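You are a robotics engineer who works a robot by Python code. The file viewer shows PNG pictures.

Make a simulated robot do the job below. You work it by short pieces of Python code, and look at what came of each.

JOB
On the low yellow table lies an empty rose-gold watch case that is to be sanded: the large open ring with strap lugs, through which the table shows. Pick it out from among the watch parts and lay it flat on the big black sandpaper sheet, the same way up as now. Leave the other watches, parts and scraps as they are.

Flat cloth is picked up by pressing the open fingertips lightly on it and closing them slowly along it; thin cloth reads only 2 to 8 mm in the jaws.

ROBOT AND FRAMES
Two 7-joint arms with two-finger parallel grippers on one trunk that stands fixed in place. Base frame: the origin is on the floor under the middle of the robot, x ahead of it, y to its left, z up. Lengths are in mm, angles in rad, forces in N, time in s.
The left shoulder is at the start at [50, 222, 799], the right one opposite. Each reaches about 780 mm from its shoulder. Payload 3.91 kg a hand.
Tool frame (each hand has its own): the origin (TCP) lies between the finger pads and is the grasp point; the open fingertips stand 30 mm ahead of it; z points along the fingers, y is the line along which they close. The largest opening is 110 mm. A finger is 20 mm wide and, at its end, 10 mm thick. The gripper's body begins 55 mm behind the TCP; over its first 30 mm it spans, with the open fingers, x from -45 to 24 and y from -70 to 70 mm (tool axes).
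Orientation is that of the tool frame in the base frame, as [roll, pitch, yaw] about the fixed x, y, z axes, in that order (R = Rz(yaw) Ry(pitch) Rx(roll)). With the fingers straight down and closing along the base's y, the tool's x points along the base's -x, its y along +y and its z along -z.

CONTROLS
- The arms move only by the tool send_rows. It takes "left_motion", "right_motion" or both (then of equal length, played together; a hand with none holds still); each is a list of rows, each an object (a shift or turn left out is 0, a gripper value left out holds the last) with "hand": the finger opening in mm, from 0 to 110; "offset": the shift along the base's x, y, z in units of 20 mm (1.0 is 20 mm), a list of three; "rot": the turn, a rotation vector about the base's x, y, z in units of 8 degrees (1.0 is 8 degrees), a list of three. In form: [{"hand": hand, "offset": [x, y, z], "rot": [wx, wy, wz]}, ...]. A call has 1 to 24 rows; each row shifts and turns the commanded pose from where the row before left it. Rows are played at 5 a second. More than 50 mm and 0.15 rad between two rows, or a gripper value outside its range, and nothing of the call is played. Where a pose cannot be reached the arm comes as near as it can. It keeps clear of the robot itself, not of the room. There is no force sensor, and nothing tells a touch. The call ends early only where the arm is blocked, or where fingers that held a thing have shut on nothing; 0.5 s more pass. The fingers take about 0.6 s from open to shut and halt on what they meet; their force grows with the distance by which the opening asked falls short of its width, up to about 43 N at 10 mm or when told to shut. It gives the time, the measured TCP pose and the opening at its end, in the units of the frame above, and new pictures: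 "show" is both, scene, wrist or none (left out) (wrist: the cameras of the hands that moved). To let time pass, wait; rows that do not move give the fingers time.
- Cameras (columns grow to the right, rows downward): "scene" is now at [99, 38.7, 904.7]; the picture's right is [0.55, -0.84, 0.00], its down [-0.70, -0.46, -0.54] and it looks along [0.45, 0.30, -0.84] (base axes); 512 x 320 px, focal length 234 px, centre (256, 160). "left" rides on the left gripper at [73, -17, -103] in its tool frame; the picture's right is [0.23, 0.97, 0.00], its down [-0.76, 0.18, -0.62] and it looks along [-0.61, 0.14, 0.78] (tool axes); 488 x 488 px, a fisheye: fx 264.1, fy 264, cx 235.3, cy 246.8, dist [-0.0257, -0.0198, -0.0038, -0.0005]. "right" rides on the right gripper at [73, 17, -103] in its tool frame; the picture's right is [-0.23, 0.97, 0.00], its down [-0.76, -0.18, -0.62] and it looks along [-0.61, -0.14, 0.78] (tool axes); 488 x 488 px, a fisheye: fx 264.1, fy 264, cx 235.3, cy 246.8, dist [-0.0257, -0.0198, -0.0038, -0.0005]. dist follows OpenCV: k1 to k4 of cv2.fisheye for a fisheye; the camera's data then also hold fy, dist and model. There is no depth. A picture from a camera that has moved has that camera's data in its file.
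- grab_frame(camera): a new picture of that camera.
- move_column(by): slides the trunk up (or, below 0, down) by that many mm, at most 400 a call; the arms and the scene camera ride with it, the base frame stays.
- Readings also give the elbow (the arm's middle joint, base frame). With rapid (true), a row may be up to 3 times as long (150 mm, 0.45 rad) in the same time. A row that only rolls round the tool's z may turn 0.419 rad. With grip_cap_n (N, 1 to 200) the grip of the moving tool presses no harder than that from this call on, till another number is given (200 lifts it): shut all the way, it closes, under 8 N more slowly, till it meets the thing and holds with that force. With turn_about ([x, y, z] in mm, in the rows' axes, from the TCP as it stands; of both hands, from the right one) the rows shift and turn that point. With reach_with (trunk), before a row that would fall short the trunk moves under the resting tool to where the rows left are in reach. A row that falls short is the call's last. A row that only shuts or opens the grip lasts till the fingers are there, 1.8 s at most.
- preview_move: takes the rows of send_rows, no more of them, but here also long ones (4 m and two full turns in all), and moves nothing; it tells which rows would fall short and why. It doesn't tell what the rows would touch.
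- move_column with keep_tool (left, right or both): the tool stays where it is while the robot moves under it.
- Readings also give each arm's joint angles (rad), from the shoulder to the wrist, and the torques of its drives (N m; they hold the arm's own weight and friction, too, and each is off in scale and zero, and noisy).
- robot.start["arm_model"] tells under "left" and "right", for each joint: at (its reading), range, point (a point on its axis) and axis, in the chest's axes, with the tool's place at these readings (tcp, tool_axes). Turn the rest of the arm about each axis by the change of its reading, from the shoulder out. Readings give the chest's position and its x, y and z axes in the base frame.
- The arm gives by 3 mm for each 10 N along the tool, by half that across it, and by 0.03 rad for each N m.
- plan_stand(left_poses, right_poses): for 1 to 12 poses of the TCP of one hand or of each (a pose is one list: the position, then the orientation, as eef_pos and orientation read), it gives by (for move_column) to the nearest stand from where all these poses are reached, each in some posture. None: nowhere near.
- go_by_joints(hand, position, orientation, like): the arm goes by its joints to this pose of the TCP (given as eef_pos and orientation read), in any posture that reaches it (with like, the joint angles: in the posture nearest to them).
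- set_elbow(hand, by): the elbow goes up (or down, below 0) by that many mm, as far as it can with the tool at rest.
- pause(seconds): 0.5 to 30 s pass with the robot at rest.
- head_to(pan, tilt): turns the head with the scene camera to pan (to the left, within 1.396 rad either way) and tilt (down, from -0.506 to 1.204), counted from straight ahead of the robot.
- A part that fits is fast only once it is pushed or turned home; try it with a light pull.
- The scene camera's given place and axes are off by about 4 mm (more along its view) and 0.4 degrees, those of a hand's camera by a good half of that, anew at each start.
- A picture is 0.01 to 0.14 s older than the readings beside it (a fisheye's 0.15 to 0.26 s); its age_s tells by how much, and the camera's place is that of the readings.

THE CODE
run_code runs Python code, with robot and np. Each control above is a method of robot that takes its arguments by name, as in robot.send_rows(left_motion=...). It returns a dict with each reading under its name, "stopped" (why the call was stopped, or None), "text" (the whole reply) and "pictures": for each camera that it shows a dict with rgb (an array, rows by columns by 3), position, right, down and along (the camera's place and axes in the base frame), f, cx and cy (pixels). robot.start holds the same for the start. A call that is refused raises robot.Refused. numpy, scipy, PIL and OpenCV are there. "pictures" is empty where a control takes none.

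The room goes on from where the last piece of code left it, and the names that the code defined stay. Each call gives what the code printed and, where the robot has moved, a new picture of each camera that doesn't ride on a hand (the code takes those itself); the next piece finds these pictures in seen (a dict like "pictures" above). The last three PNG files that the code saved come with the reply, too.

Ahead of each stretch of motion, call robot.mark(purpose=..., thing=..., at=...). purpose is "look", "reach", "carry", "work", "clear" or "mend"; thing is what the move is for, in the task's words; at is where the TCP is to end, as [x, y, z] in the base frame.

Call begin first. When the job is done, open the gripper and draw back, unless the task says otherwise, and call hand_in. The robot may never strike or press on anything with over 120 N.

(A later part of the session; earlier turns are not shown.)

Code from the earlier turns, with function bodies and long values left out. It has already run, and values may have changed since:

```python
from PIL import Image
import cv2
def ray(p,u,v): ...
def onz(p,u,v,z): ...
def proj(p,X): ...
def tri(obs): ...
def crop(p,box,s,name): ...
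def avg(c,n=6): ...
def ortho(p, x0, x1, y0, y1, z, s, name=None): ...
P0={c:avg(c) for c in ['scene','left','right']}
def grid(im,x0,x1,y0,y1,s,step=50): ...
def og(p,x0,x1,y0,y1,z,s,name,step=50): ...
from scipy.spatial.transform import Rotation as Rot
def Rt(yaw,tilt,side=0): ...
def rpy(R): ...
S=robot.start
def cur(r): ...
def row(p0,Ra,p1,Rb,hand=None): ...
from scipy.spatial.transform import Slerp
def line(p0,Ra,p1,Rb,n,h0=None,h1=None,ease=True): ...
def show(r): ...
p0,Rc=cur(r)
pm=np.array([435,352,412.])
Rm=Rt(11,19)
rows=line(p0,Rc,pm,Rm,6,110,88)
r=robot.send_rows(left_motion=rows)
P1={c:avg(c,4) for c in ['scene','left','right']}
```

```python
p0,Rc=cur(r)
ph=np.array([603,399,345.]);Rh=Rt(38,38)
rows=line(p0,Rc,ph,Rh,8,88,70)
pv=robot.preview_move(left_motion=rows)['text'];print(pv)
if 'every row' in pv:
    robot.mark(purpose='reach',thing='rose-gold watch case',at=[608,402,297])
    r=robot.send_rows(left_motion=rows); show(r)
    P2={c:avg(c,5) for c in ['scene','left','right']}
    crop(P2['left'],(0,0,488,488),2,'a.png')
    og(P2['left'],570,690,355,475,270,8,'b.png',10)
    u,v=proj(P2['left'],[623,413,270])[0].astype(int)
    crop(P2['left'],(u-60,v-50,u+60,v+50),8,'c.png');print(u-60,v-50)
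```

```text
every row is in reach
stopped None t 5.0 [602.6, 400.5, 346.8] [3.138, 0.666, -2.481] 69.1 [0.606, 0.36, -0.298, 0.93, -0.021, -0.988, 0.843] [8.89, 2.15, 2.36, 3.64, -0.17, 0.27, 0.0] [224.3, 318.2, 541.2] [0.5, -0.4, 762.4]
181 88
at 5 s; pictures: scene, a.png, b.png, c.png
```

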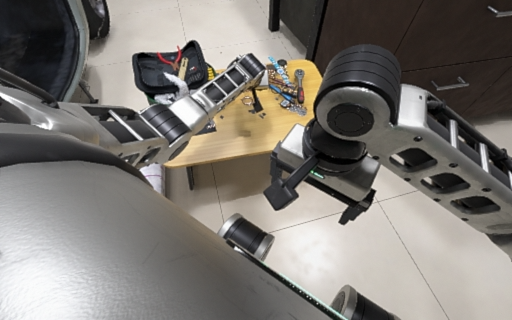

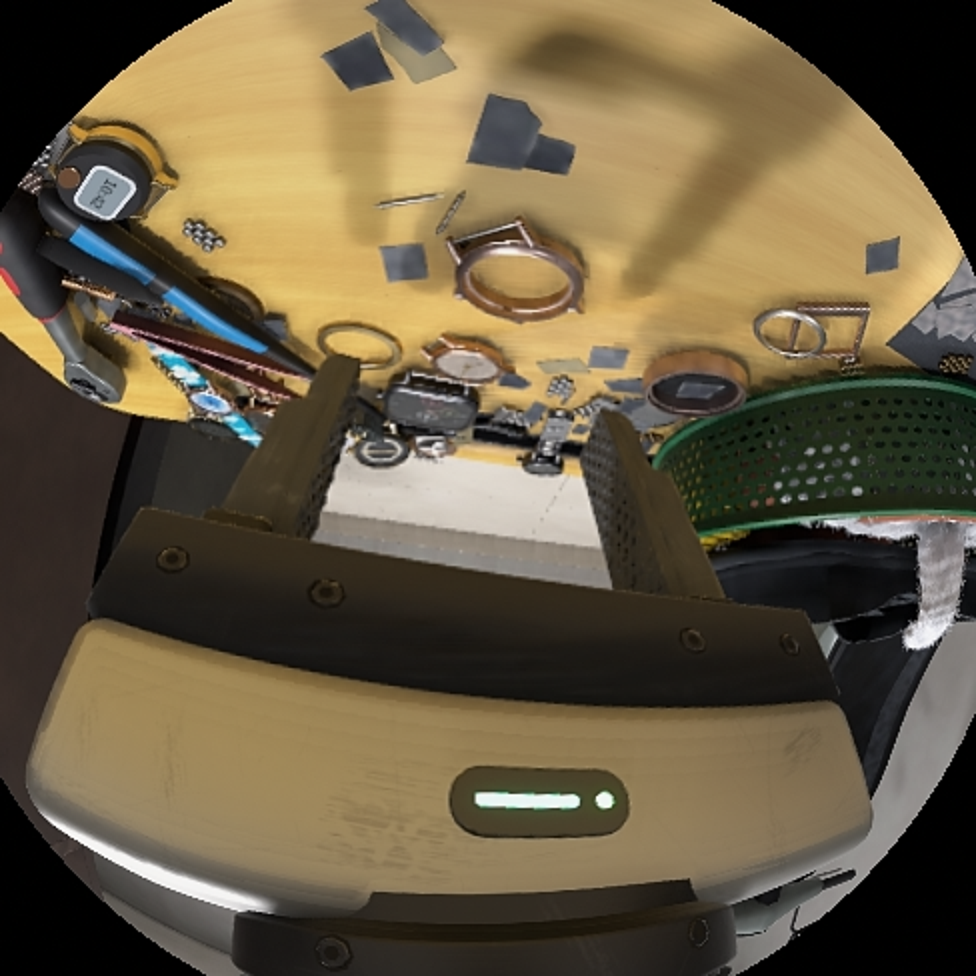

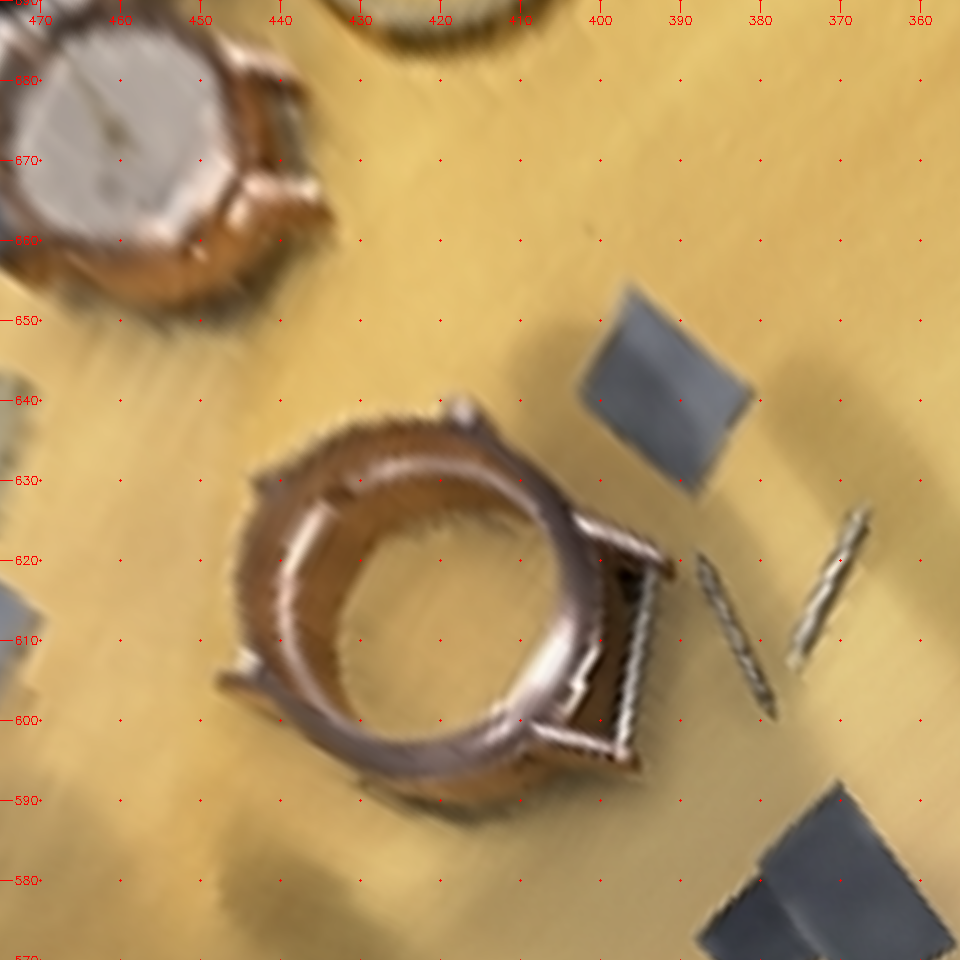

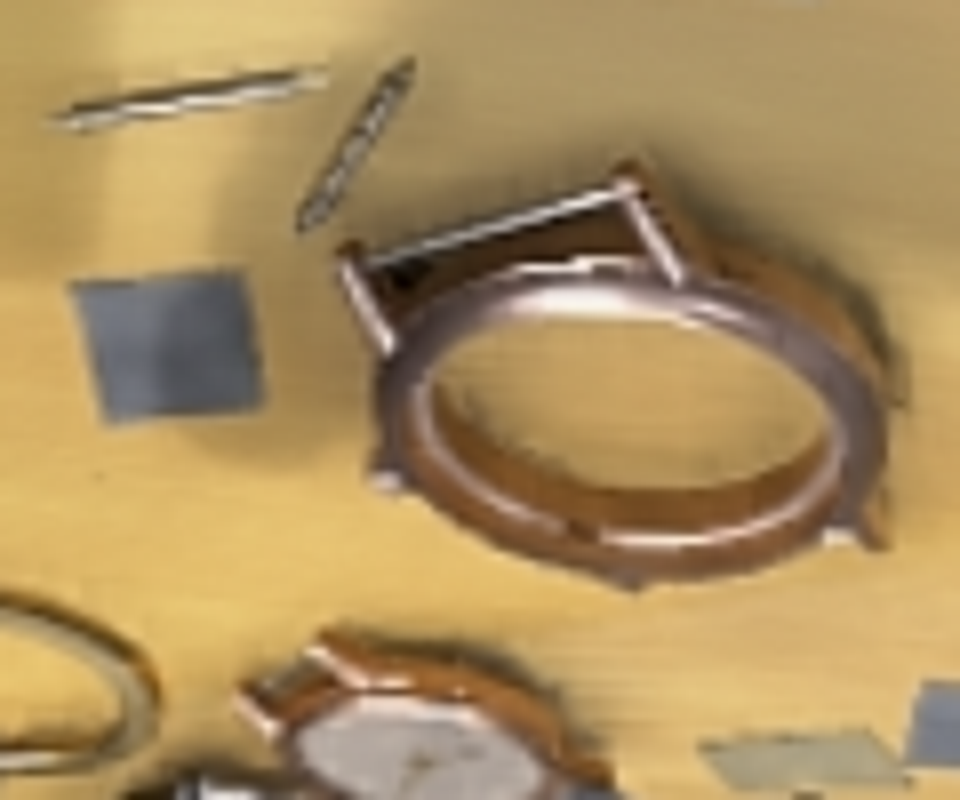

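```python
og(P2['left'],430,730,280,580,268,3.2,'a.png',20)
og(P1['left'],430,730,280,580,268,3.2,'b.png',20)
og(P2['right'],250,730,220,700,268,2,'c.png',50)
for Q in (P0,P1,P2):
    for c in Q: print(c,Q[c]['position'],Q[c]['along'],Q[c]['right'])
```

```text
scene [ 99.   38.7 904.7] [ 0.4544  0.2977 -0.8396] [ 0.548  -0.8365  0.    ]
left [203.9 276.7 583.5] [ 0.607   0.1422 -0.782 ] [-2.283e-01  9.736e-01 -2.000e-04]
right [200.9  69.  675.8] [ 0.6072 -0.1422 -0.7817] [2.284e-01 9.736e-01 3.000e-04]
scene [ 99.   38.7 866.6] [ 0.4545  0.2977 -0.8396] [ 0.548  -0.8365  0.    ]
left [336.9 315.8 485.6] [ 0.7848  0.2915 -0.547 ] [-0.3932  0.9163 -0.0759]
right [201.3  67.4 638.1] [ 0.6078 -0.1409 -0.7815] [2.264e-01 9.740e-01 3.000e-04]
scene [ 99.   38.7 866.6] [ 0.4544  0.2977 -0.8396] [ 0.548  -0.8365  0.    ]
left [517.6 311.4 382.8] [ 0.6685  0.7035 -0.2412] [-0.7411  0.6573 -0.1369]
right [201.4  67.4 638.1] [ 0.6076 -0.1409 -0.7817] [2.265e-01 9.740e-01 3.000e-04]
at 5 s; pictures: a.png, b.png, c.png
```

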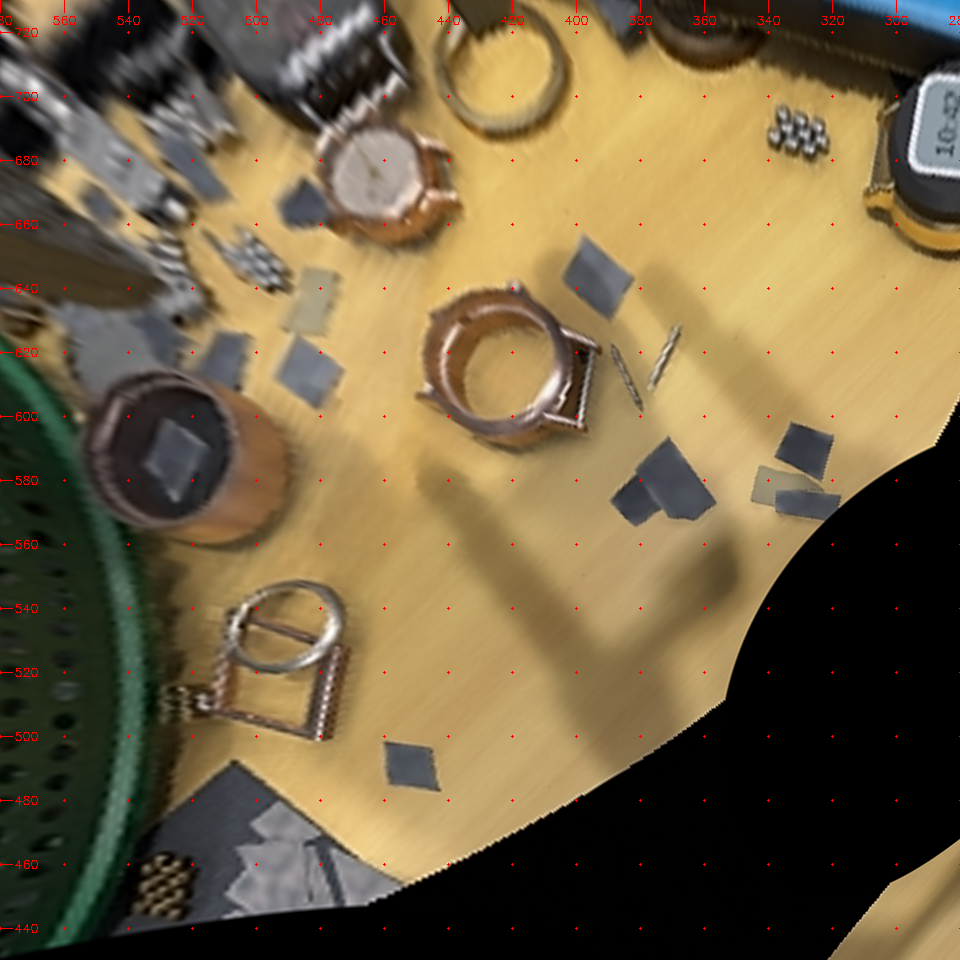

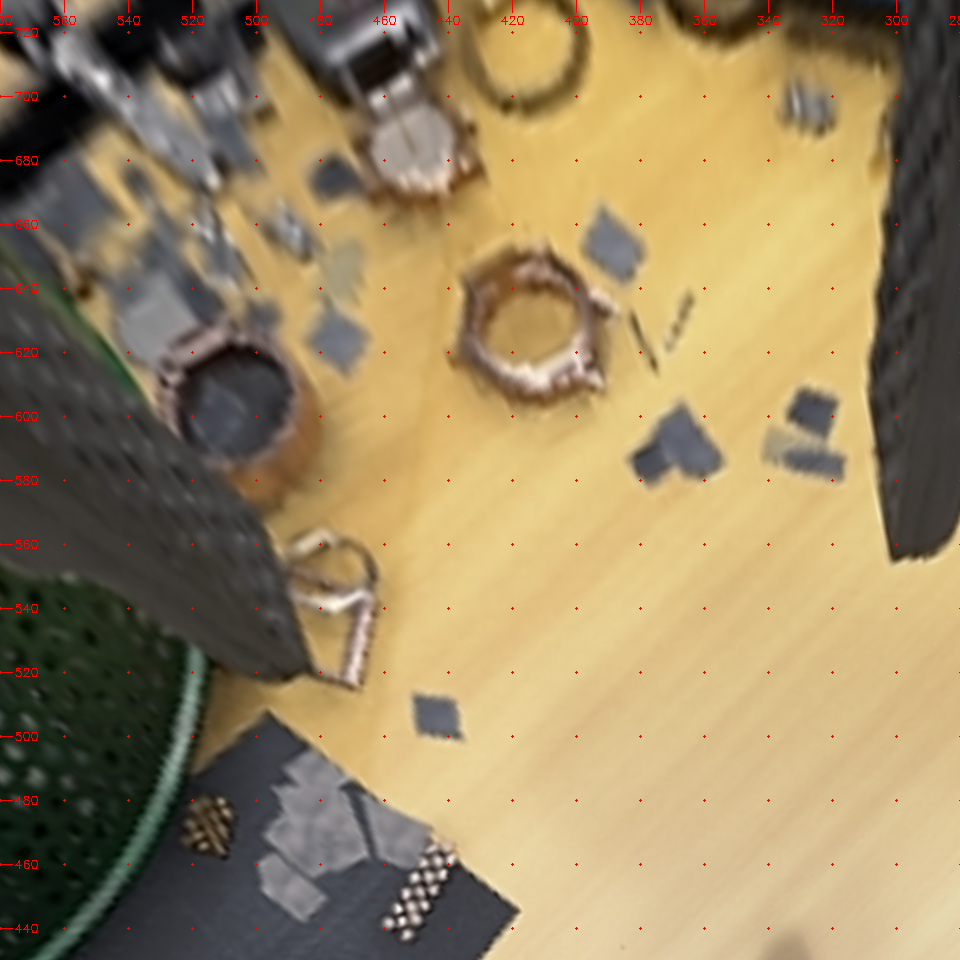

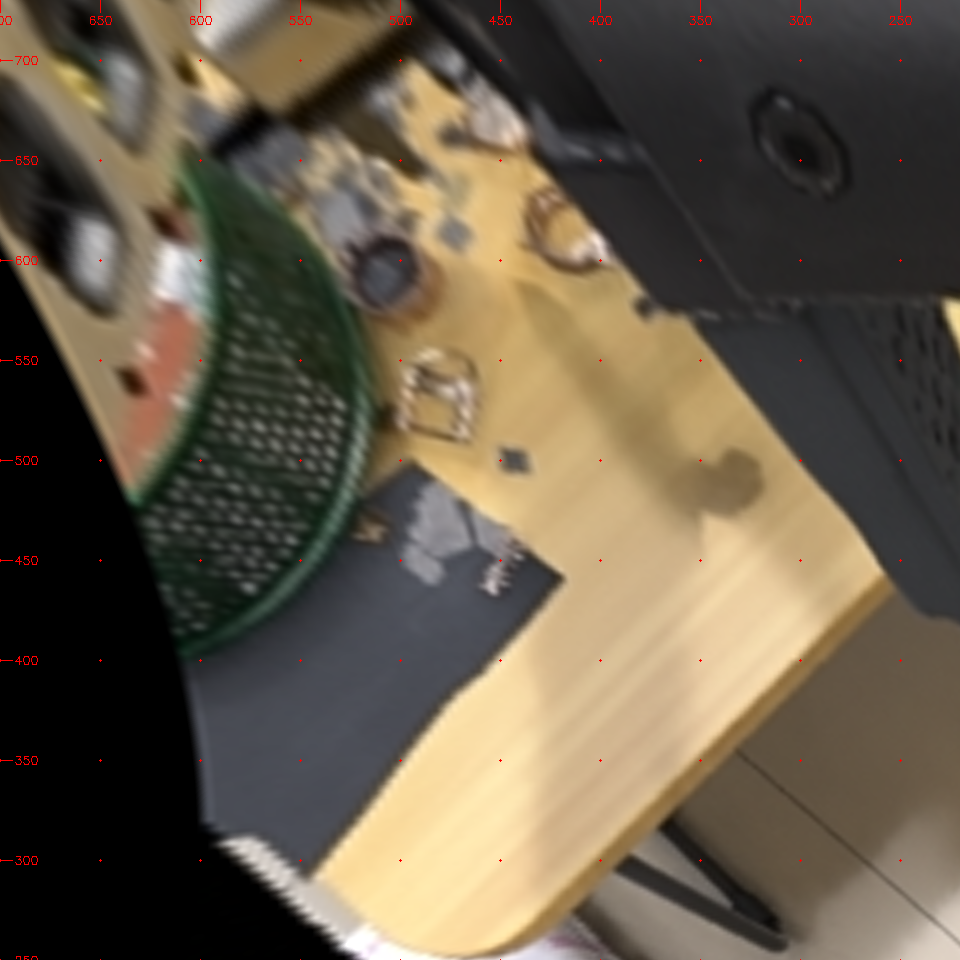

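```python
from scipy.optimize import least_squares
V={'L0':P0['left'],'L1':P1['left'],'L2':P2['left'],'R0':P0['right'],'R1':P1['right'],'R2':P2['right'],'S0':P0['scene'],'S1':P1['scene'],'S2':P2['scene']}
# features given in the L1 top view at z=268 (x,y,half size)
F={'A':(654,388,13),'B':(506,443,14),'C':(590,369,19),'D':(594,326,19),'E':(623,475,12),'F':(445.5,418,14),'G':(507.5,496,12),'H':(292.5,546,14),'K':(697,327,14),'N':(313,581,16),'I':(371,650,14),'M':(454,489,14)}
vis={'L0':'BFGHNI','L1':'ABCDEFGHKNIM','L2':'ABCDEGK','R0':'BEFGH','R1':'BFGH','R2':'BEFGHM','S0':'ACDEK','S1':'BFHN','S2':'CDK'}
Z=279;s=4
def feat(im):
    im=im.astype(np.float32)+1
    return np.dstack([im[...,0]/im[...,0].mean(),1.5*(im[...,0]-im[...,2])/(im[...,0]+im[...,2]),im[...,1]/im[...,1].mean()]).astype(np.float32)
obs=[];tiles=[]
for vn,p in V.items():
    rowt=[]
    for k,(x,y,h) in F.items():
        uv=proj(V['L1'],[x,y,268])[0]; X=onz(V['L1'],*uv,Z)
        if k not in vis[vn]: rowt.append(np.zeros((90,90,3),np.uint8));continue
        T=ortho(V['L1'],X[0]-h,X[0]+h,X[1]-h,X[1]+h,Z,s); m=12
        I=ortho(p,X[0]-h-m,X[0]+h+m,X[1]-h-m,X[1]+h+m,Z,s)
        c=cv2.matchTemplate(feat(I),feat(T),cv2.TM_CCOEFF_NORMED); i,j=np.unravel_index(c.argmax(),c.shape)
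        d=np.array([m-i/s,m-j/s,0]); Y=X+d
        print(vn,k,X[:2].round(1),d[:2],round(float(c.max()),2))
        if c.max()>0.8: obs.append((vn,k,proj(p,Y)[0]))
        t=cv2.resize(ortho(p,Y[0]-22,Y[0]+22,Y[1]-22,Y[1]+22,Z,2),(90,90));cv2.circle(t,(45,45),1,(255,0,0),-1);rowt.append(t)
    tiles.append(np.hstack(rowt))
Image.fromarray(np.vstack(tiles)).save('a.png')
```

```text
L0 B [497.5 436.6] [-4.5  0.5] 0.98
L0 F [440.  412.8] [-4.25  0.75] 0.98
L0 G [498.9 486.9] [-4.   1.5] 0.91
L0 H [294.8 534.4] [-4.75  1.75] 0.77
L0 N [314.2 567.6] [-5.5   1.25] 0.95
L0 I [369.3 633.1] [-5.5   2.75] 0.98
L1 A [638.  384.4] [0. 0.] 1.0
L1 B [497.5 436.6] [0. 0.] 1.0
L1 C [577.2 366.3] [0. 0.] 1.0
L1 D [581.  325.5] [0. 0.] 1.0
L1 E [608.5 467. ] [0. 0.] 1.0
L1 F [440.  412.8] [0. 0.] 1.0
L1 G [498.9 486.9] [0. 0.] 1.0
L1 H [294.8 534.4] [0. 0.] 1.0
L1 K [678.8 326.5] [0. 0.] 1.0
L1 N [314.2 567.6] [0. 0.] 1.0
L1 I [369.3 633.1] [0. 0.] 1.0
L1 M [448.1 480.2] [0. 0.] 1.0
L2 A [638.  384.4] [-6.    1.25] 0.9
L2 B [497.5 436.6] [-4.25  1.  ] 0.97
L2 C [577.2 366.3] [-5.    1.25] 0.91
L2 D [581.  325.5] [-5.   1.5] 0.4
L2 E [608.5 467. ] [-5.25  0.25] 0.94
L2 G [498.9 486.9] [-3.75  1.  ] 0.91
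L2 K [678.8 326.5] [-7.   1.5] 0.8
R0 B [497.5 436.6] [-6.5  -4.75] 0.96
R0 E [608.5 467. ] [-8.5 -5. ] 0.94
R0 F [440.  412.8] [-6.25 -4.25] 0.97
R0 G [498.9 486.9] [-6.  -3.5] 0.9
R0 H [294.8 534.4] [-6.   -2.25] 0.89
R1 B [497.5 436.6] [-6.5 -5.5] 0.95
R1 F [440.  412.8] [-6.   -5.25] 0.97
R1 G [498.9 486.9] [-6.   -4.25] 0.89
R1 H [294.8 534.4] [-5.5  -3.75] 0.82
R2 B [497.5 436.6] [-6.5 -5.5] 0.94
R2 E [608.5 467. ] [-8.5  -5.75] 0.94
R2 F [440.  412.8] [-6.   -5.25] 0.97
R2 G [498.9 486.9] [-6.   -4.25] 0.88
R2 H [294.8 534.4] [-5.25 -3.75] 0.82
R2 M [448.1 480.2] [-6.25 -4.75] 0.94
S0 A [638.  384.4] [0.25 3.75] 0.86
S0 C [577.2 366.3] [1. 3.] 0.91
S0 D [581.  325.5] [0.5 3. ] 0.76
S0 E [608.5 467. ] [1.25 4.25] 0.9
S0 K [678.8 326.5] [-0.75  2.25] 0.82
S1 B [497.5 436.6] [1.5 4. ] 0.89
S1 F [440.  412.8] [1. 5.] 0.94
S1 H [294.8 534.4] [0.5  8.75] 0.78
S1 N [314.2 567.6] [-0.75  7.  ] 0.95
S2 C [577.2 366.3] [0.75 3.25] 0.43
S2 D [581.  325.5] [0.25 2.5 ] 0.66
S2 K [678.8 326.5] [0.75 3.75] 0.8
at 5 s; pictures: a.png
```

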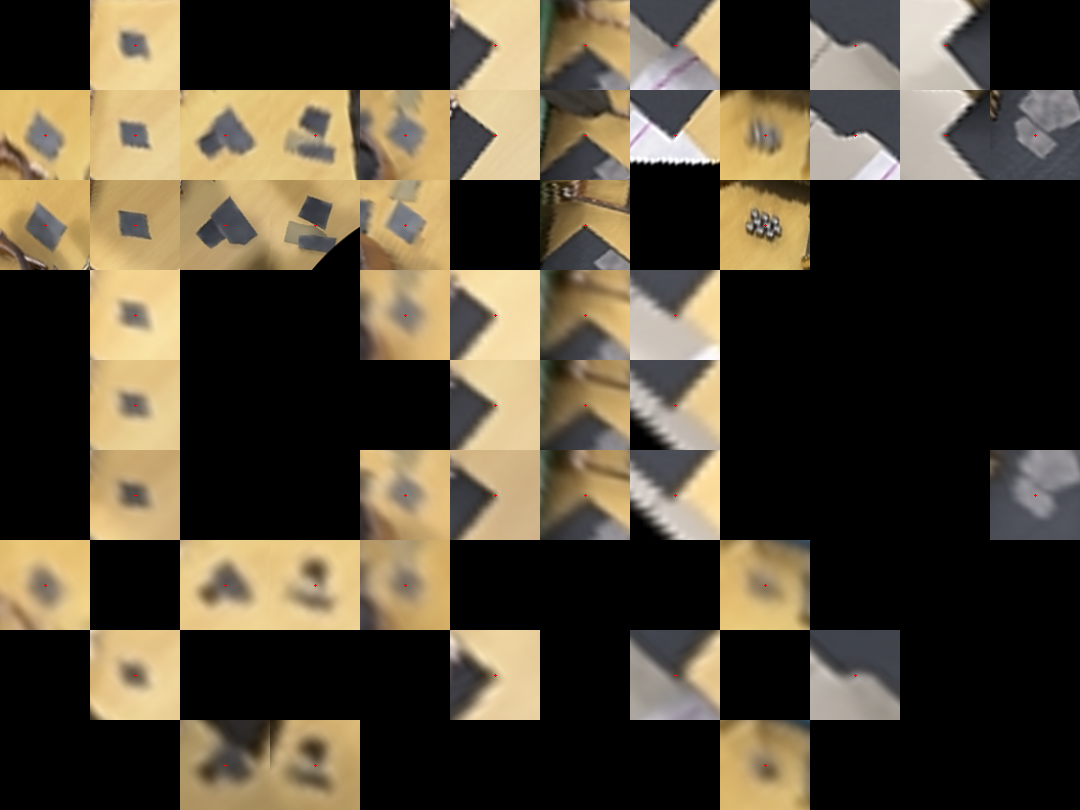

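```python
def pert(p,m,e):
    B=np.stack([p['right'],p['down'],p['along']],1)
    q=dict(p); B2=Rot.from_rotvec(e[3:]).as_matrix()@B@Rot.from_rotvec(m[3:]).as_matrix()
    q['position']=p['position']+B@m[:3]+e[:3]; q['right'],q['down'],q['along']=B2.T; return q
def bundle(obs,sp=1.5,sr=0.004,zoff={'K':1.5}):
    vs=sorted({o[0] for o in obs}); ks=sorted({o[1] for o in obs})
    def unpack(x):
        z=x[0];M={c:x[1+6*i:7+6*i] for i,c in enumerate('LRS')};E={v:x[19+6*i:25+6*i] for i,v in enumerate(vs)}
        o=19+6*len(vs);X={k:np.r_[x[o+2*i:o+2*i+2],z+zoff.get(k,0)] for i,k in enumerate(ks)}
        return z,M,E,X
    def res(x):
        z,M,E,X=unpack(x);Q={v:pert(V[v],M[v[0]],E[v]) for v in vs};out=[]
        for v,k,uv in obs: out+=list((proj(Q[v],X[k])[0]-uv)/0.35)
        for c in M:
            f=1 if c=='S' else .6
            out+=list(M[c]/(f*np.array([2.5,2.5,4,.0045,.0045,.0045])))
        for v in vs: out+=list(E[v]/np.array([sp]*3+[sr]*3)/(0.3 if v[0]=='S' else 1))
        return np.array(out)
    x0=np.zeros(19+6*len(vs)+2*len(ks));x0[0]=279
    for i,k in enumerate(ks):
        v,_,uv=[o for o in obs if o[1]==k][0]; x0[19+6*len(vs)+2*i:][:2]=onz(V[v],*uv,279)[:2]
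    so=least_squares(res,x0,x_scale='jac'); C=np.linalg.inv(so.jac.T@so.jac)
    z,M,E,X=unpack(so.x); print('z',z,'+-',C[0,0]**.5,'cost',2*so.cost,len(so.fun)-len(x0))
    return z,M,E,X
np.set_printoptions(precision=4,suppress=True)
for sp,sr in [(0.7,0.002),(1.5,0.004),(3,0.008)]:
    z,M,E,X=bundle(obs,sp,sr)
    if sp==1.5:
        for d in (M,E,X):
            for k in d: print(k,d[k])
# finger shape in tool frame
pT,RT=cur(r); r2=r
def toolcam(p,pT,RT):
    q=dict(p);q['position']=RT.T@(p['position']-pT)
    for k in ('right','down','along'): q[k]=RT.T@p[k]
    return q
TC=toolcam(P2['left'],pT,RT);print(TC['position'],TC['right'],TC['down'],TC['along'])
def overlay(p,pts,box,s,name,gain=1):
    im=Image.fromarray(np.clip(p['rgb']*float(gain),0,255).astype(np.uint8)).crop(box); im=np.array(im.resize((im.width*s,im.height*s),Image.BICUBIC))
    for L in pts:
        uv=((proj(p,L)+0.5-box[:2])*s).round().astype(np.int32); cv2.polylines(im,[uv],False,(255,0,0),1)
    Image.fromarray(im).save(name)
def fingers(op): return [[[10,sg*op/2,z] for z in range(-20,31,5)]+[[-10,sg*op/2,z] for z in range(30,-21,-5)] for sg in (1,-1)]
overlay(TC,fingers(69.5),(110,155,360,305),4,'a.png',1.8)
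q=dict(TC);q['rgb']=P0['left']['rgb'];overlay(q,fingers(110),(60,155,400,305),4,'b.png',1.8)
```

```text
z 278.7233962233878 +- 1.743132310127261 cost 26.991783929884857 63
z 278.0928608670956 +- 2.2263175356127967 cost 14.36440774442269 63
L [-0.6167 -0.5396 -1.0044  0.0003  0.0007  0.0012]
R [ 0.693   0.4144 -1.3141 -0.0012  0.0009  0.0004]
S [ 0.1548  1.4808  1.2264 -0.0034  0.0003 -0.0015]
L0 [ 0.7294  0.1757 -0.3254 -0.0001 -0.0002 -0.0022]
L1 [-1.9016 -0.0765  0.1792  0.0021  0.004   0.0016]
L2 [ 1.2768 -0.5324 -0.0794  0.0008 -0.002   0.0001]
R0 [ 0.1433  0.1822  0.1009  0.0001 -0.0015  0.0001]
R1 [ 0.1052  0.346   0.2     0.0008 -0.0006  0.0003]
R2 [-0.0876  0.1455  0.3592  0.0006 -0.001   0.0002]
S0 [ 0.0156  0.0271  0.0131  0.0001 -0.0001  0.0001]
S1 [-0.0395 -0.0487 -0.0522 -0.0003  0.0003  0.    ]
A [633.9439 384.5916 278.0929]
B [494.1317 436.7801 278.0929]
C [573.6859 366.3696 278.0929]
D [577.3745 325.4862 278.0929]
E [605.0539 467.1382 278.0929]
F [436.6471 413.0454 278.0929]
G [495.9359 487.8483 278.0929]
H [290.3155 536.2787 278.0929]
I [365.2776 636.3258 278.0929]
K [672.0463 326.3264 279.5929]
M [444.7251 481.0247 278.0929]
N [309.8021 569.6946 278.0929]
z 277.709166037932 +- 3.1005576320326833 cost 8.963114854467516 63
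[  73.5201  -17.8291 -103.6182] [ 0.2276  0.9738 -0.0012] [-0.7626  0.1774 -0.6221] [-0.6054  0.1425  0.783 ]
at 5 s; pictures: a.png, b.png
```

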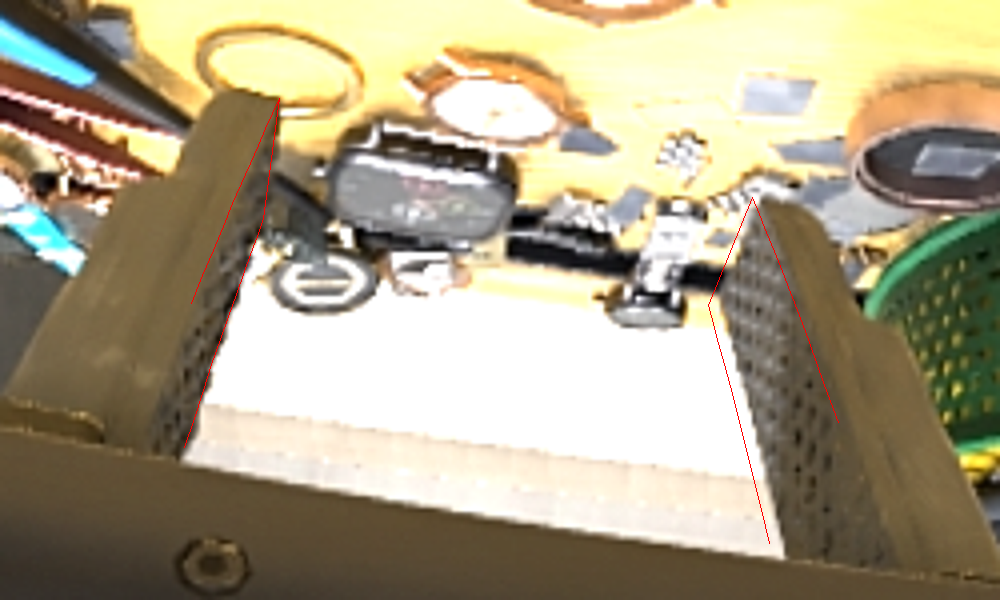

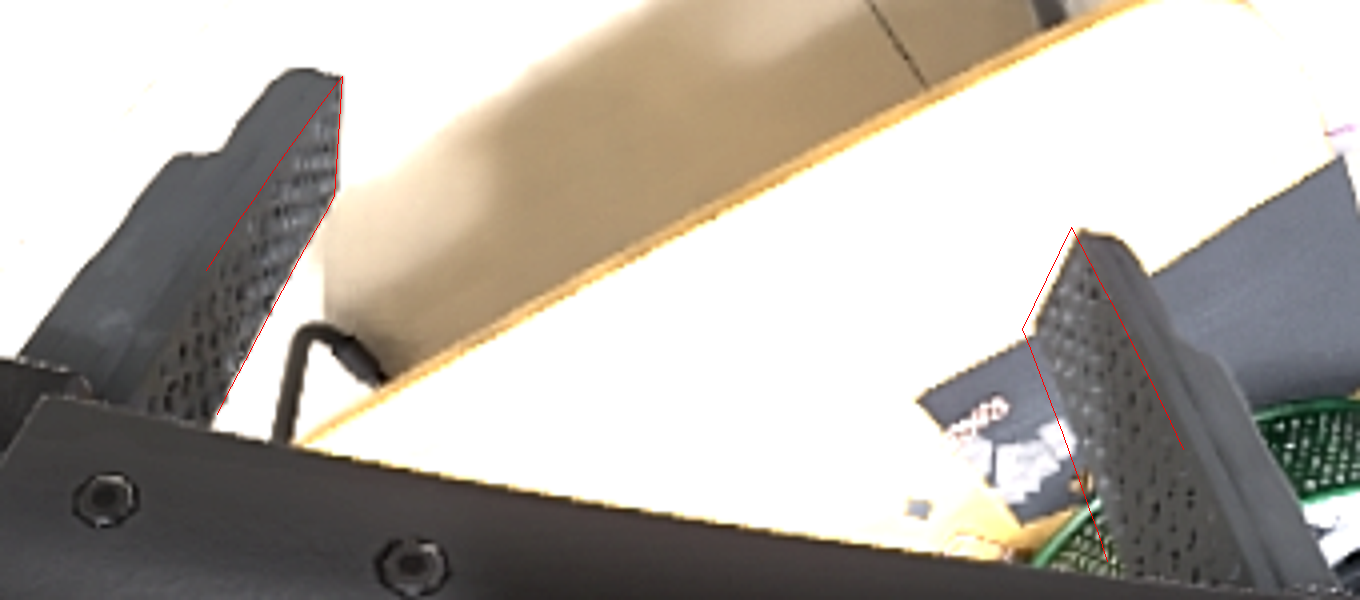

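```python
z,M,E,X=bundle(obs,1.0,0.003)
L2=pert(V['L2'],M['L'],np.zeros(6))
def px(x,y): return (181+x/8-.5,88+y/8-.5)
top_outer=[px(*a) for a in [(385,400),(430,325),(500,285),(700,283),(790,320),(860,390),(885,450),(860,515),(770,570),(690,583),(560,570),(480,545),(410,495)]]
bot_outer=[px(*a) for a in [(740,248),(800,275),(850,320),(878,375)]]
bot_inner=[px(*a) for a in [(470,425),(530,465),(600,487),(680,490),(750,478),(800,452)]]
def res(x):
    cx,cy,h,ro,ri,rb=x
    f=lambda pts,zz,rr:[np.hypot(*(onz(L2,*q,zz)[:2]-[cx,cy]))-rr for q in pts]
    return f(top_outer,278+h,ro)+f(bot_outer,278,rb)+f(bot_inner,278,ri)+[(rb-ro)*2]
so=least_squares(res,[605,410,7,20,16,20]);print(so.x,so.fun.round(1))
cx,cy,h,ro,ri,rb=so.x
def circ(c,rr): a=np.linspace(0,2*np.pi,60); return np.stack([c[0]+rr*np.cos(a),c[1]+rr*np.sin(a),np.full(60,c[2])],1)
overlay(L2,[circ([cx,cy,278+h],ro),circ([cx,cy,278],rb)],(181,88,301,188),8,'a.png')
og(L2,560,660,355,455,278+h-1,9,'b.png',10)
for q in [(345,265),(625,185),(385,482),(875,545),(635,585)]:
    w=onz(L2,*px(*q),278+h-2); print(w.round(1),np.hypot(w[0]-cx,w[1]-cy).round(1),np.degrees(np.arctan2(w[1]-cy,w[0]-cx)).round())
```

```text
z 278.40808108428615 +- 1.9382125766274816 cost 19.077308790681176 63
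[603.0928 408.0122   5.6812  19.5595  14.4297  19.3674] [-0.9 -0.5  0.3  0.7  0.5 -0.2 -0.  -0.1  0.1  0.1  0.   0.5  0.3 -0.2
 -0.  -0.2 -0.3  0.4  0.  -0.1 -0.5 -0.1  0.3 -0.4]
[608.9 382.3 281.7] 26.4 -77.0
[587.  386.3 281.7] 27.0 -127.0
[625.3 404.2 281.7] 22.5 -10.0
[595.  430.7 281.7] 24.1 110.0
[616.7 426.7 281.7] 23.1 54.0
at 5 s; pictures: a.png, b.png
```

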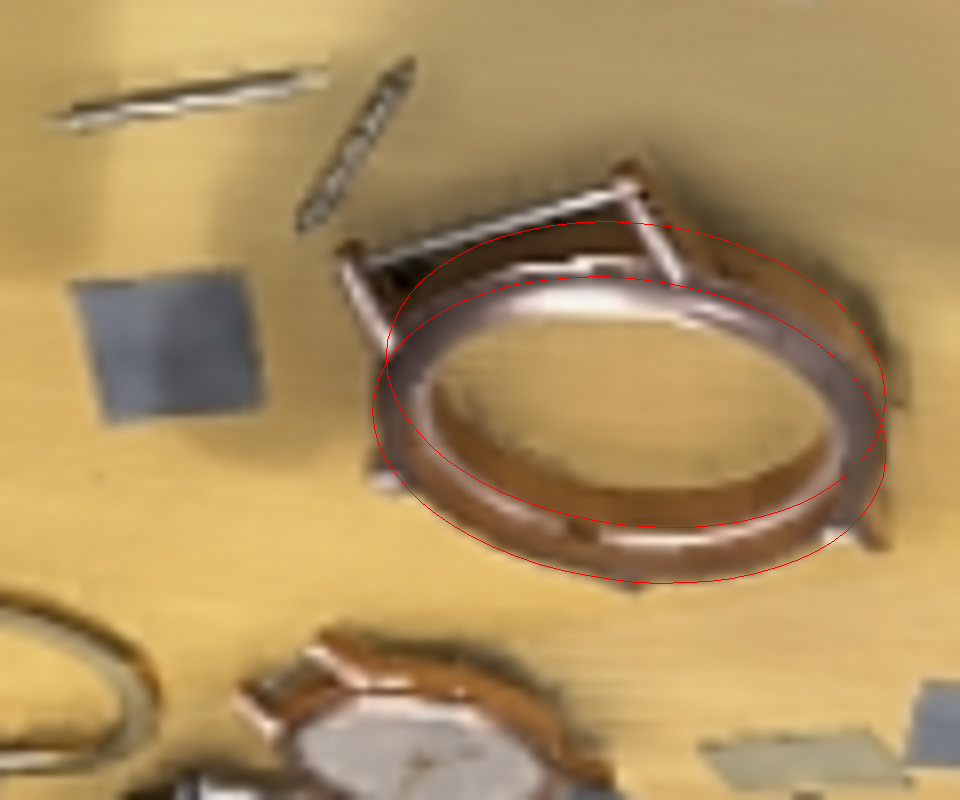

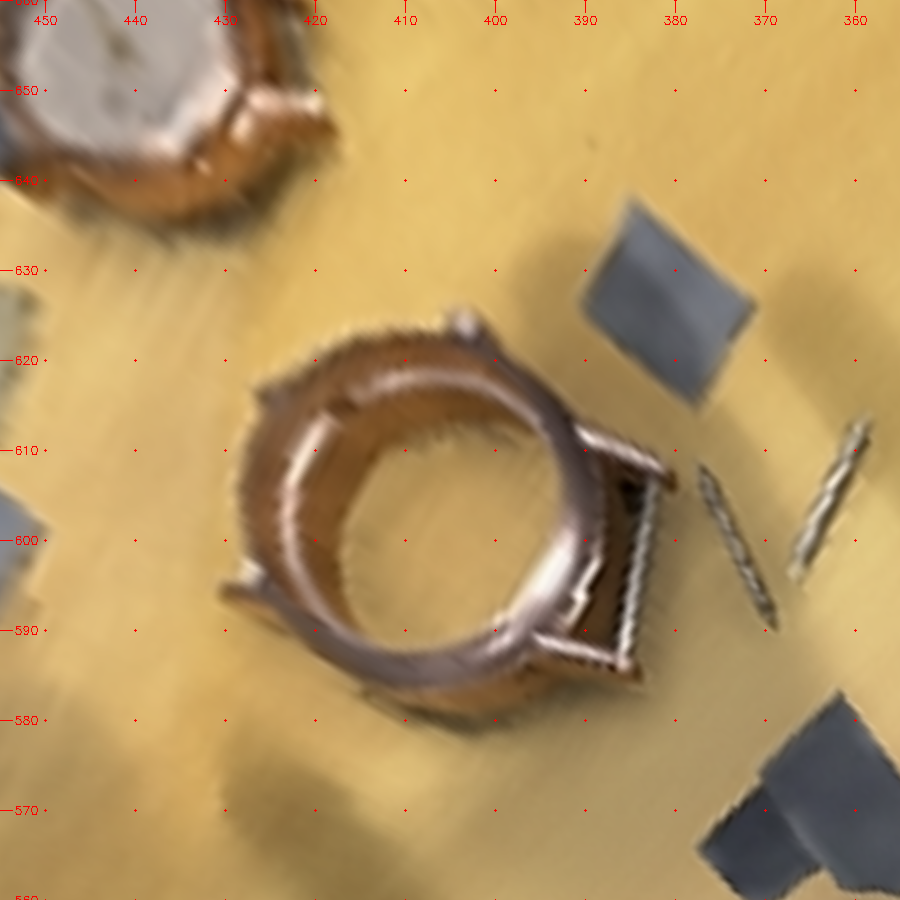

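```python
Rg=Rt(45,30)
def tcp_for(corner,R): return np.array(corner,float)-10*R[:,0]-30*R[:,2]
g=robot.grab_frame(camera='left'); print({k:v for k,v in g.items() if k.startswith('left_')})
p0,Rc=cur(r)
pa=tcp_for([602,407,287.5],Rg);print(pa)
rows=line(p0,Rc,pa,Rg,5,70,54)
pv=robot.preview_move(left_motion=rows+[{'offset':[0,0,-.5]}])['text'];print(pv)
if 'every row' in pv:
    robot.mark(purpose='reach',thing='rose-gold watch case',at=(pa-[0,0,8]).round().tolist())
    r=robot.send_rows(left_motion=rows); show(r)
    P3={c:avg(c,5) for c in ['scene','right','left']}
    crop(P3['left'],(0,0,488,488),2,'a.png')
    L3=pert(P3['left'],M['L'],np.zeros(6))
    og(L3,480,720,290,530,278.4,4,'b.png',20)
    pT,RT=cur(r);print('corner',pT+10*RT[:,0]+30*RT[:,2],P3['left']['position'])
    overlay(L3,[circ([cx,cy,278+h],ro),circ([cx,cy,278],rb)],(160,110,330,250),6,'c.png',1.3)
```

```text
{}
[597.5171 402.5171 318.4808]
every row is in reach
stopped None t 6.5 [597.8, 401.4, 317.1] [-3.138, 0.525, -2.349] 52.9 [0.73, 0.297, -0.267, 0.653, 0.005, -0.981, 0.873] [9.58, 1.7, 1.15, 3.4, -0.2, 0.32, 0.07] [255.0, 301.9, 558.2] [0.5, -0.4, 762.4]
corner [602.3577 405.8702 286.1283] [529.4 308.4 369.6]
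at 7 s; pictures: scene, a.png, b.png, c.png
```

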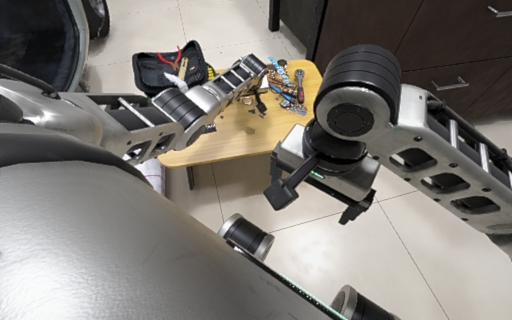

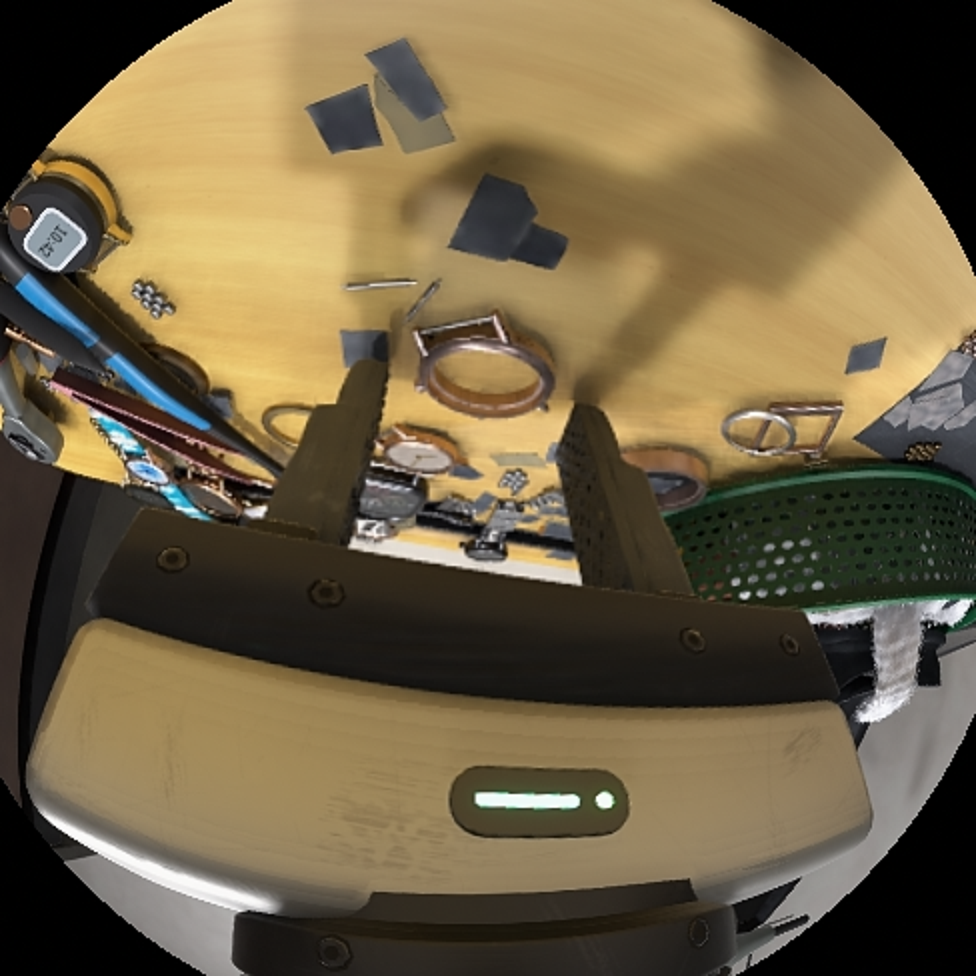

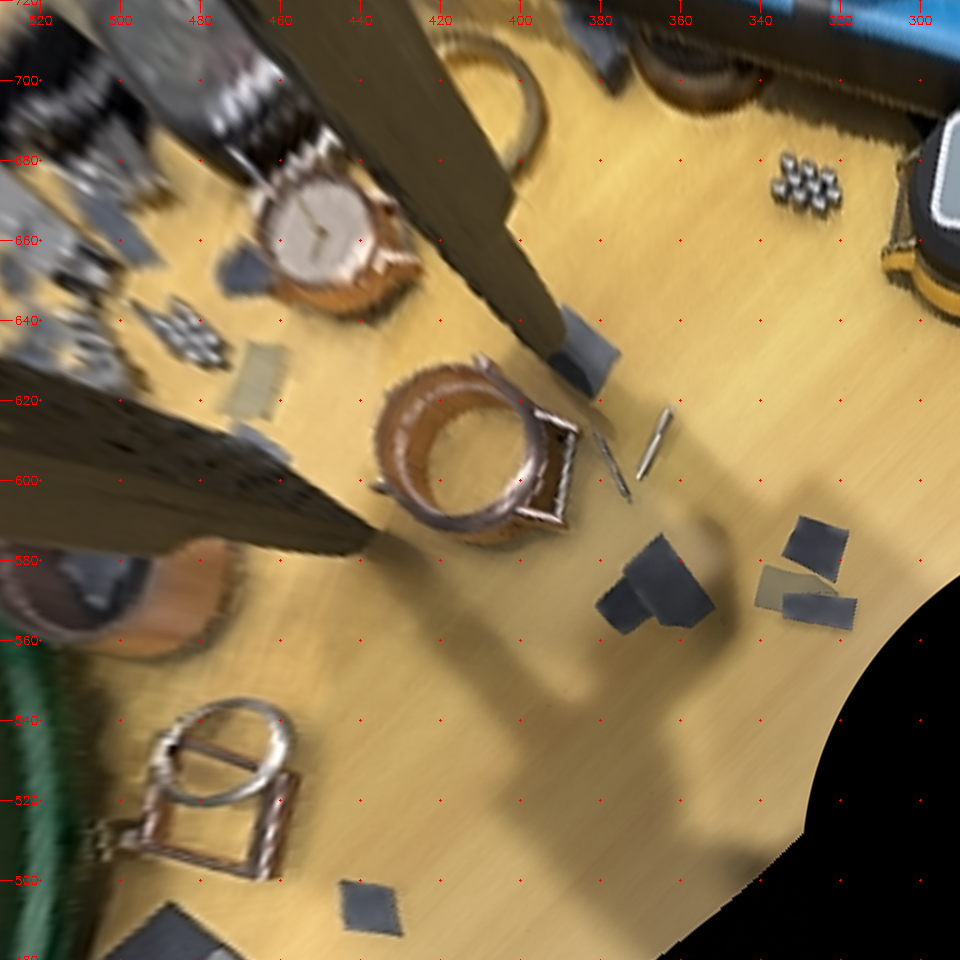

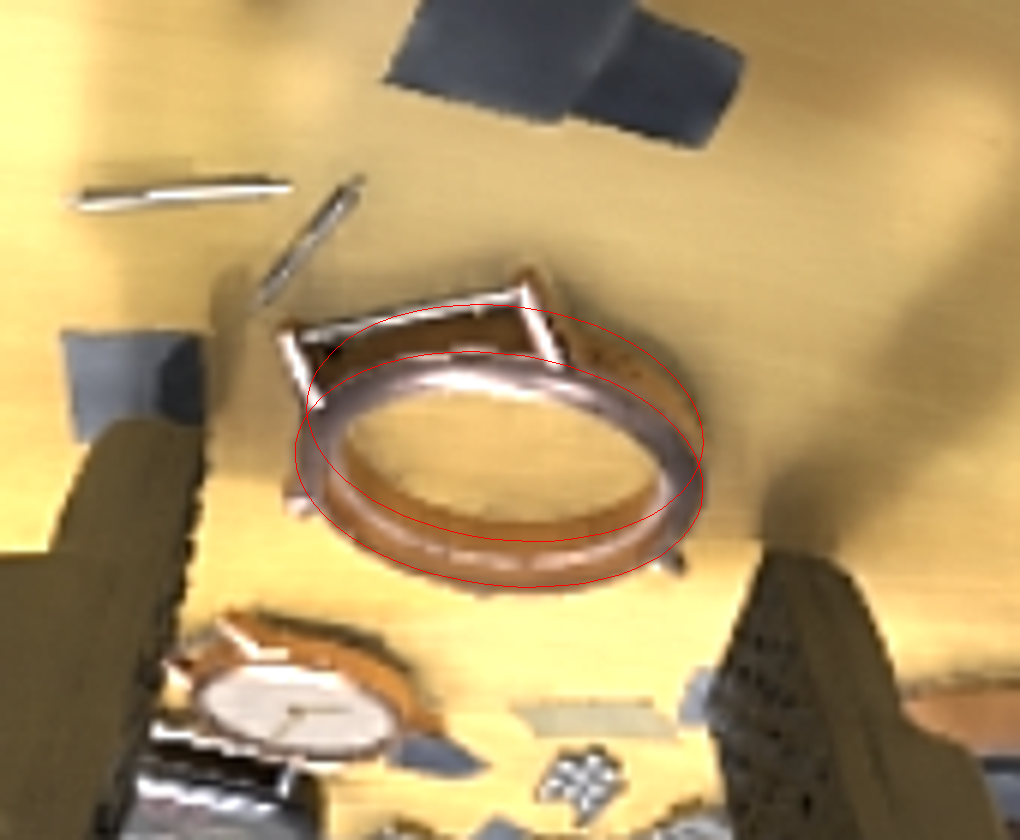

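```python
V['L3']=P3['left']
L2f=pert(V['L2'],M['L'],E['L2'])
def match(pa_,pb_,X,h,m=5,s=6):
    T=ortho(pa_,X[0]-h,X[0]+h,X[1]-h,X[1]+h,X[2],s); I=ortho(pb_,X[0]-h-m,X[0]+h+m,X[1]-h-m,X[1]+h+m,X[2],s)
    g=lambda im:((im[...,0].astype(np.float32)-im[...,2])/(im[...,0].astype(np.float32)+im[...,2]+1))
    c=cv2.matchTemplate(g(I),g(T),cv2.TM_CCOEFF_NORMED); i,j=np.unravel_index(c.argmax(),c.shape)
    return np.array(X)+[m-i/s,m-j/s,0],float(c.max())
obs2=list(obs)
for k,hh in [('B',12),('C',18),('K',12),('G',8)]:
    uv=[o[2] for o in obs if o[0]=='L2' and o[1]==k][0]; Xk=onz(L2f,*uv,X[k][2])
    Y,c=match(L2f,L3,Xk,hh);print(k,Y-Xk,c);obs2.append(('L3',k,proj(L3,Y)[0]))
for k,Xk,hh in [('a',[583,326,278.4],10),('b',[625,465,278.4],10),('c',[626,380,278.4],6),('d',[610,366,279],10)]:
    Y,c=match(L2f,L3,Xk,hh);print(k,Y-Xk,c)
    if c>.8: obs2+=[('L2',k,proj(L2f,Xk)[0]),('L3',k,proj(L3,Y)[0])]
z,M2,E2,X2=bundle(obs2,1.0,0.003,{'K':1.5,'d':.6})
print(M2['L'],E2['L2'],E2['L3'])
L3f=pert(V['L3'],M2['L'],E2['L3'])
# fingertip corners as seen
a=(160+207/6-.5,110+428/6-.5);b=(160+765/6-.5,110+548/6-.5)
for zz in [284,285,286,287,288]:
    A=onz(L3f,*a,zz);B=onz(L3f,*b,zz);print(zz,A,B,np.linalg.norm(A-B),(A+B)/2,np.degrees(np.arctan2(*(B-A)[[1,0]])))
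print('ring bottom centre by L3f',onz(L3f,*(proj(L3,[cx,cy,278])[0]+[0,0.8]),z-.3))
og(L3f,565,645,370,450,z,11,'a.png',10)
```

```text
B [-0.6667  0.5     0.    ] 0.9970638155937195
C [-0.3333  1.      0.    ] 0.965977132320404
Traceback (most recent call last):
  File "code14", line 11, in <module>
    uv=[o[2] for o in obs if o[0]=='L2' and o[1]==k][0]; Xk=onz(L2f,*uv,X[k][2])
       ~~~~~~~~~~~~~~~~~~~~~~~~~~~~~~~~~~~~~~~~~~~~~^^^
IndexError: list index out of range
at 7 s; pictures: none, as the robot has not moved
```

```python
obs2=list(obs)
for k,hh in [('B',12),('C',18),('G',8)]:
    uv=[o[2] for o in obs if o[0]=='L2' and o[1]==k][0]; Xk=onz(L2f,*uv,X[k][2])
    Y,c=match(L2f,L3,Xk,hh);print(k,Y-Xk,c);obs2.append(('L3',k,proj(L3,Y)[0]))
for k,Xk,hh in [('a',[583,326,278.4],10),('b',[625,465,278.4],10),('c',[626,380,278.4],6),('d',[610,366,279],10),('e',[672,326,280],12)]:
    Y,c=match(L2f,L3,Xk,hh);print(k,Y-Xk,c)
    if c>.8: obs2+=[('L2',k,proj(L2f,Xk)[0]),('L3',k,proj(L3,Y)[0])]
z,M2,E2,X2=bundle(obs2,1.0,0.003,{'K':1.5,'d':.6,'e':1.5})
print(M2['L'],E2['L2'],E2['L3'])
L3f=pert(V['L3'],M2['L'],E2['L3'])
a=(160+207/6-.5,110+428/6-.5);b=(160+765/6-.5,110+548/6-.5)
for zz in [284,285,286,287,288]:
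    A=onz(L3f,*a,zz);B=onz(L3f,*b,zz);print(zz,A,B,np.linalg.norm(A-B),(A+B)/2,np.degrees(np.arctan2(*(B-A)[[1,0]])))
print('ring bottom centre by L3f',onz(L3f,*(proj(L3,[cx,cy,278])[0]+[0,0.8]),z-.3))
og(L3f,565,645,370,450,z,11,'a.png',10)
```

```text
B [-0.6667  0.5     0.    ] 0.9970638155937195
C [-0.3333  1.      0.    ] 0.965977132320404
G [-1.      0.3333  0.    ] 0.9930708408355713
a [-0.1667  1.      0.    ] 0.994041919708252
b [-0.8333  1.      0.    ] 0.963726818561554
c [-0.1667  1.1667  0.    ] 0.9925311803817749
d [-0.5  1.   0. ] 0.82733154296875
e [0.1667 1.3333 0.    ] 0.9734969139099121
z 278.6392819117328 +- 1.7618296363354362 cost 21.69035025641074 79
[-0.9099 -0.7706 -1.7827  0.0006  0.0009  0.0019] [ 0.8799  0.0655  0.2192  0.0002 -0.002   0.0011] [ 0.1818 -0.4768 -0.0568  0.0011  0.0005 -0.0022]
284 [623.4899 387.706  284.    ] [584.24   427.0594 284.    ] 55.58095255280445 [603.8649 407.3827 284.    ] 134.92461834313795
285 [622.3893 386.7493 285.    ] [583.5979 425.6429 285.    ] 54.93168639911618 [602.9936 406.1961 285.    ] 134.92461834313798
286 [621.2888 385.7925 286.    ] [582.9558 424.2264 286.    ] 54.2824202454278 [602.1223 405.0095 286.    ] 134.92461834313798
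287 [620.1882 384.8357 287.    ] [582.3138 422.81   287.    ] 53.63315409173945 [601.251  403.8228 287.    ] 134.92461834313792
288 [619.0877 383.879  288.    ] [581.6717 421.3935 288.    ] 52.983887938051105 [600.3797 402.6362 288.    ] 134.92461834313787
ring bottom centre by L3f [603.4995 407.578  278.3393]
at 7 s; pictures: a.png
```

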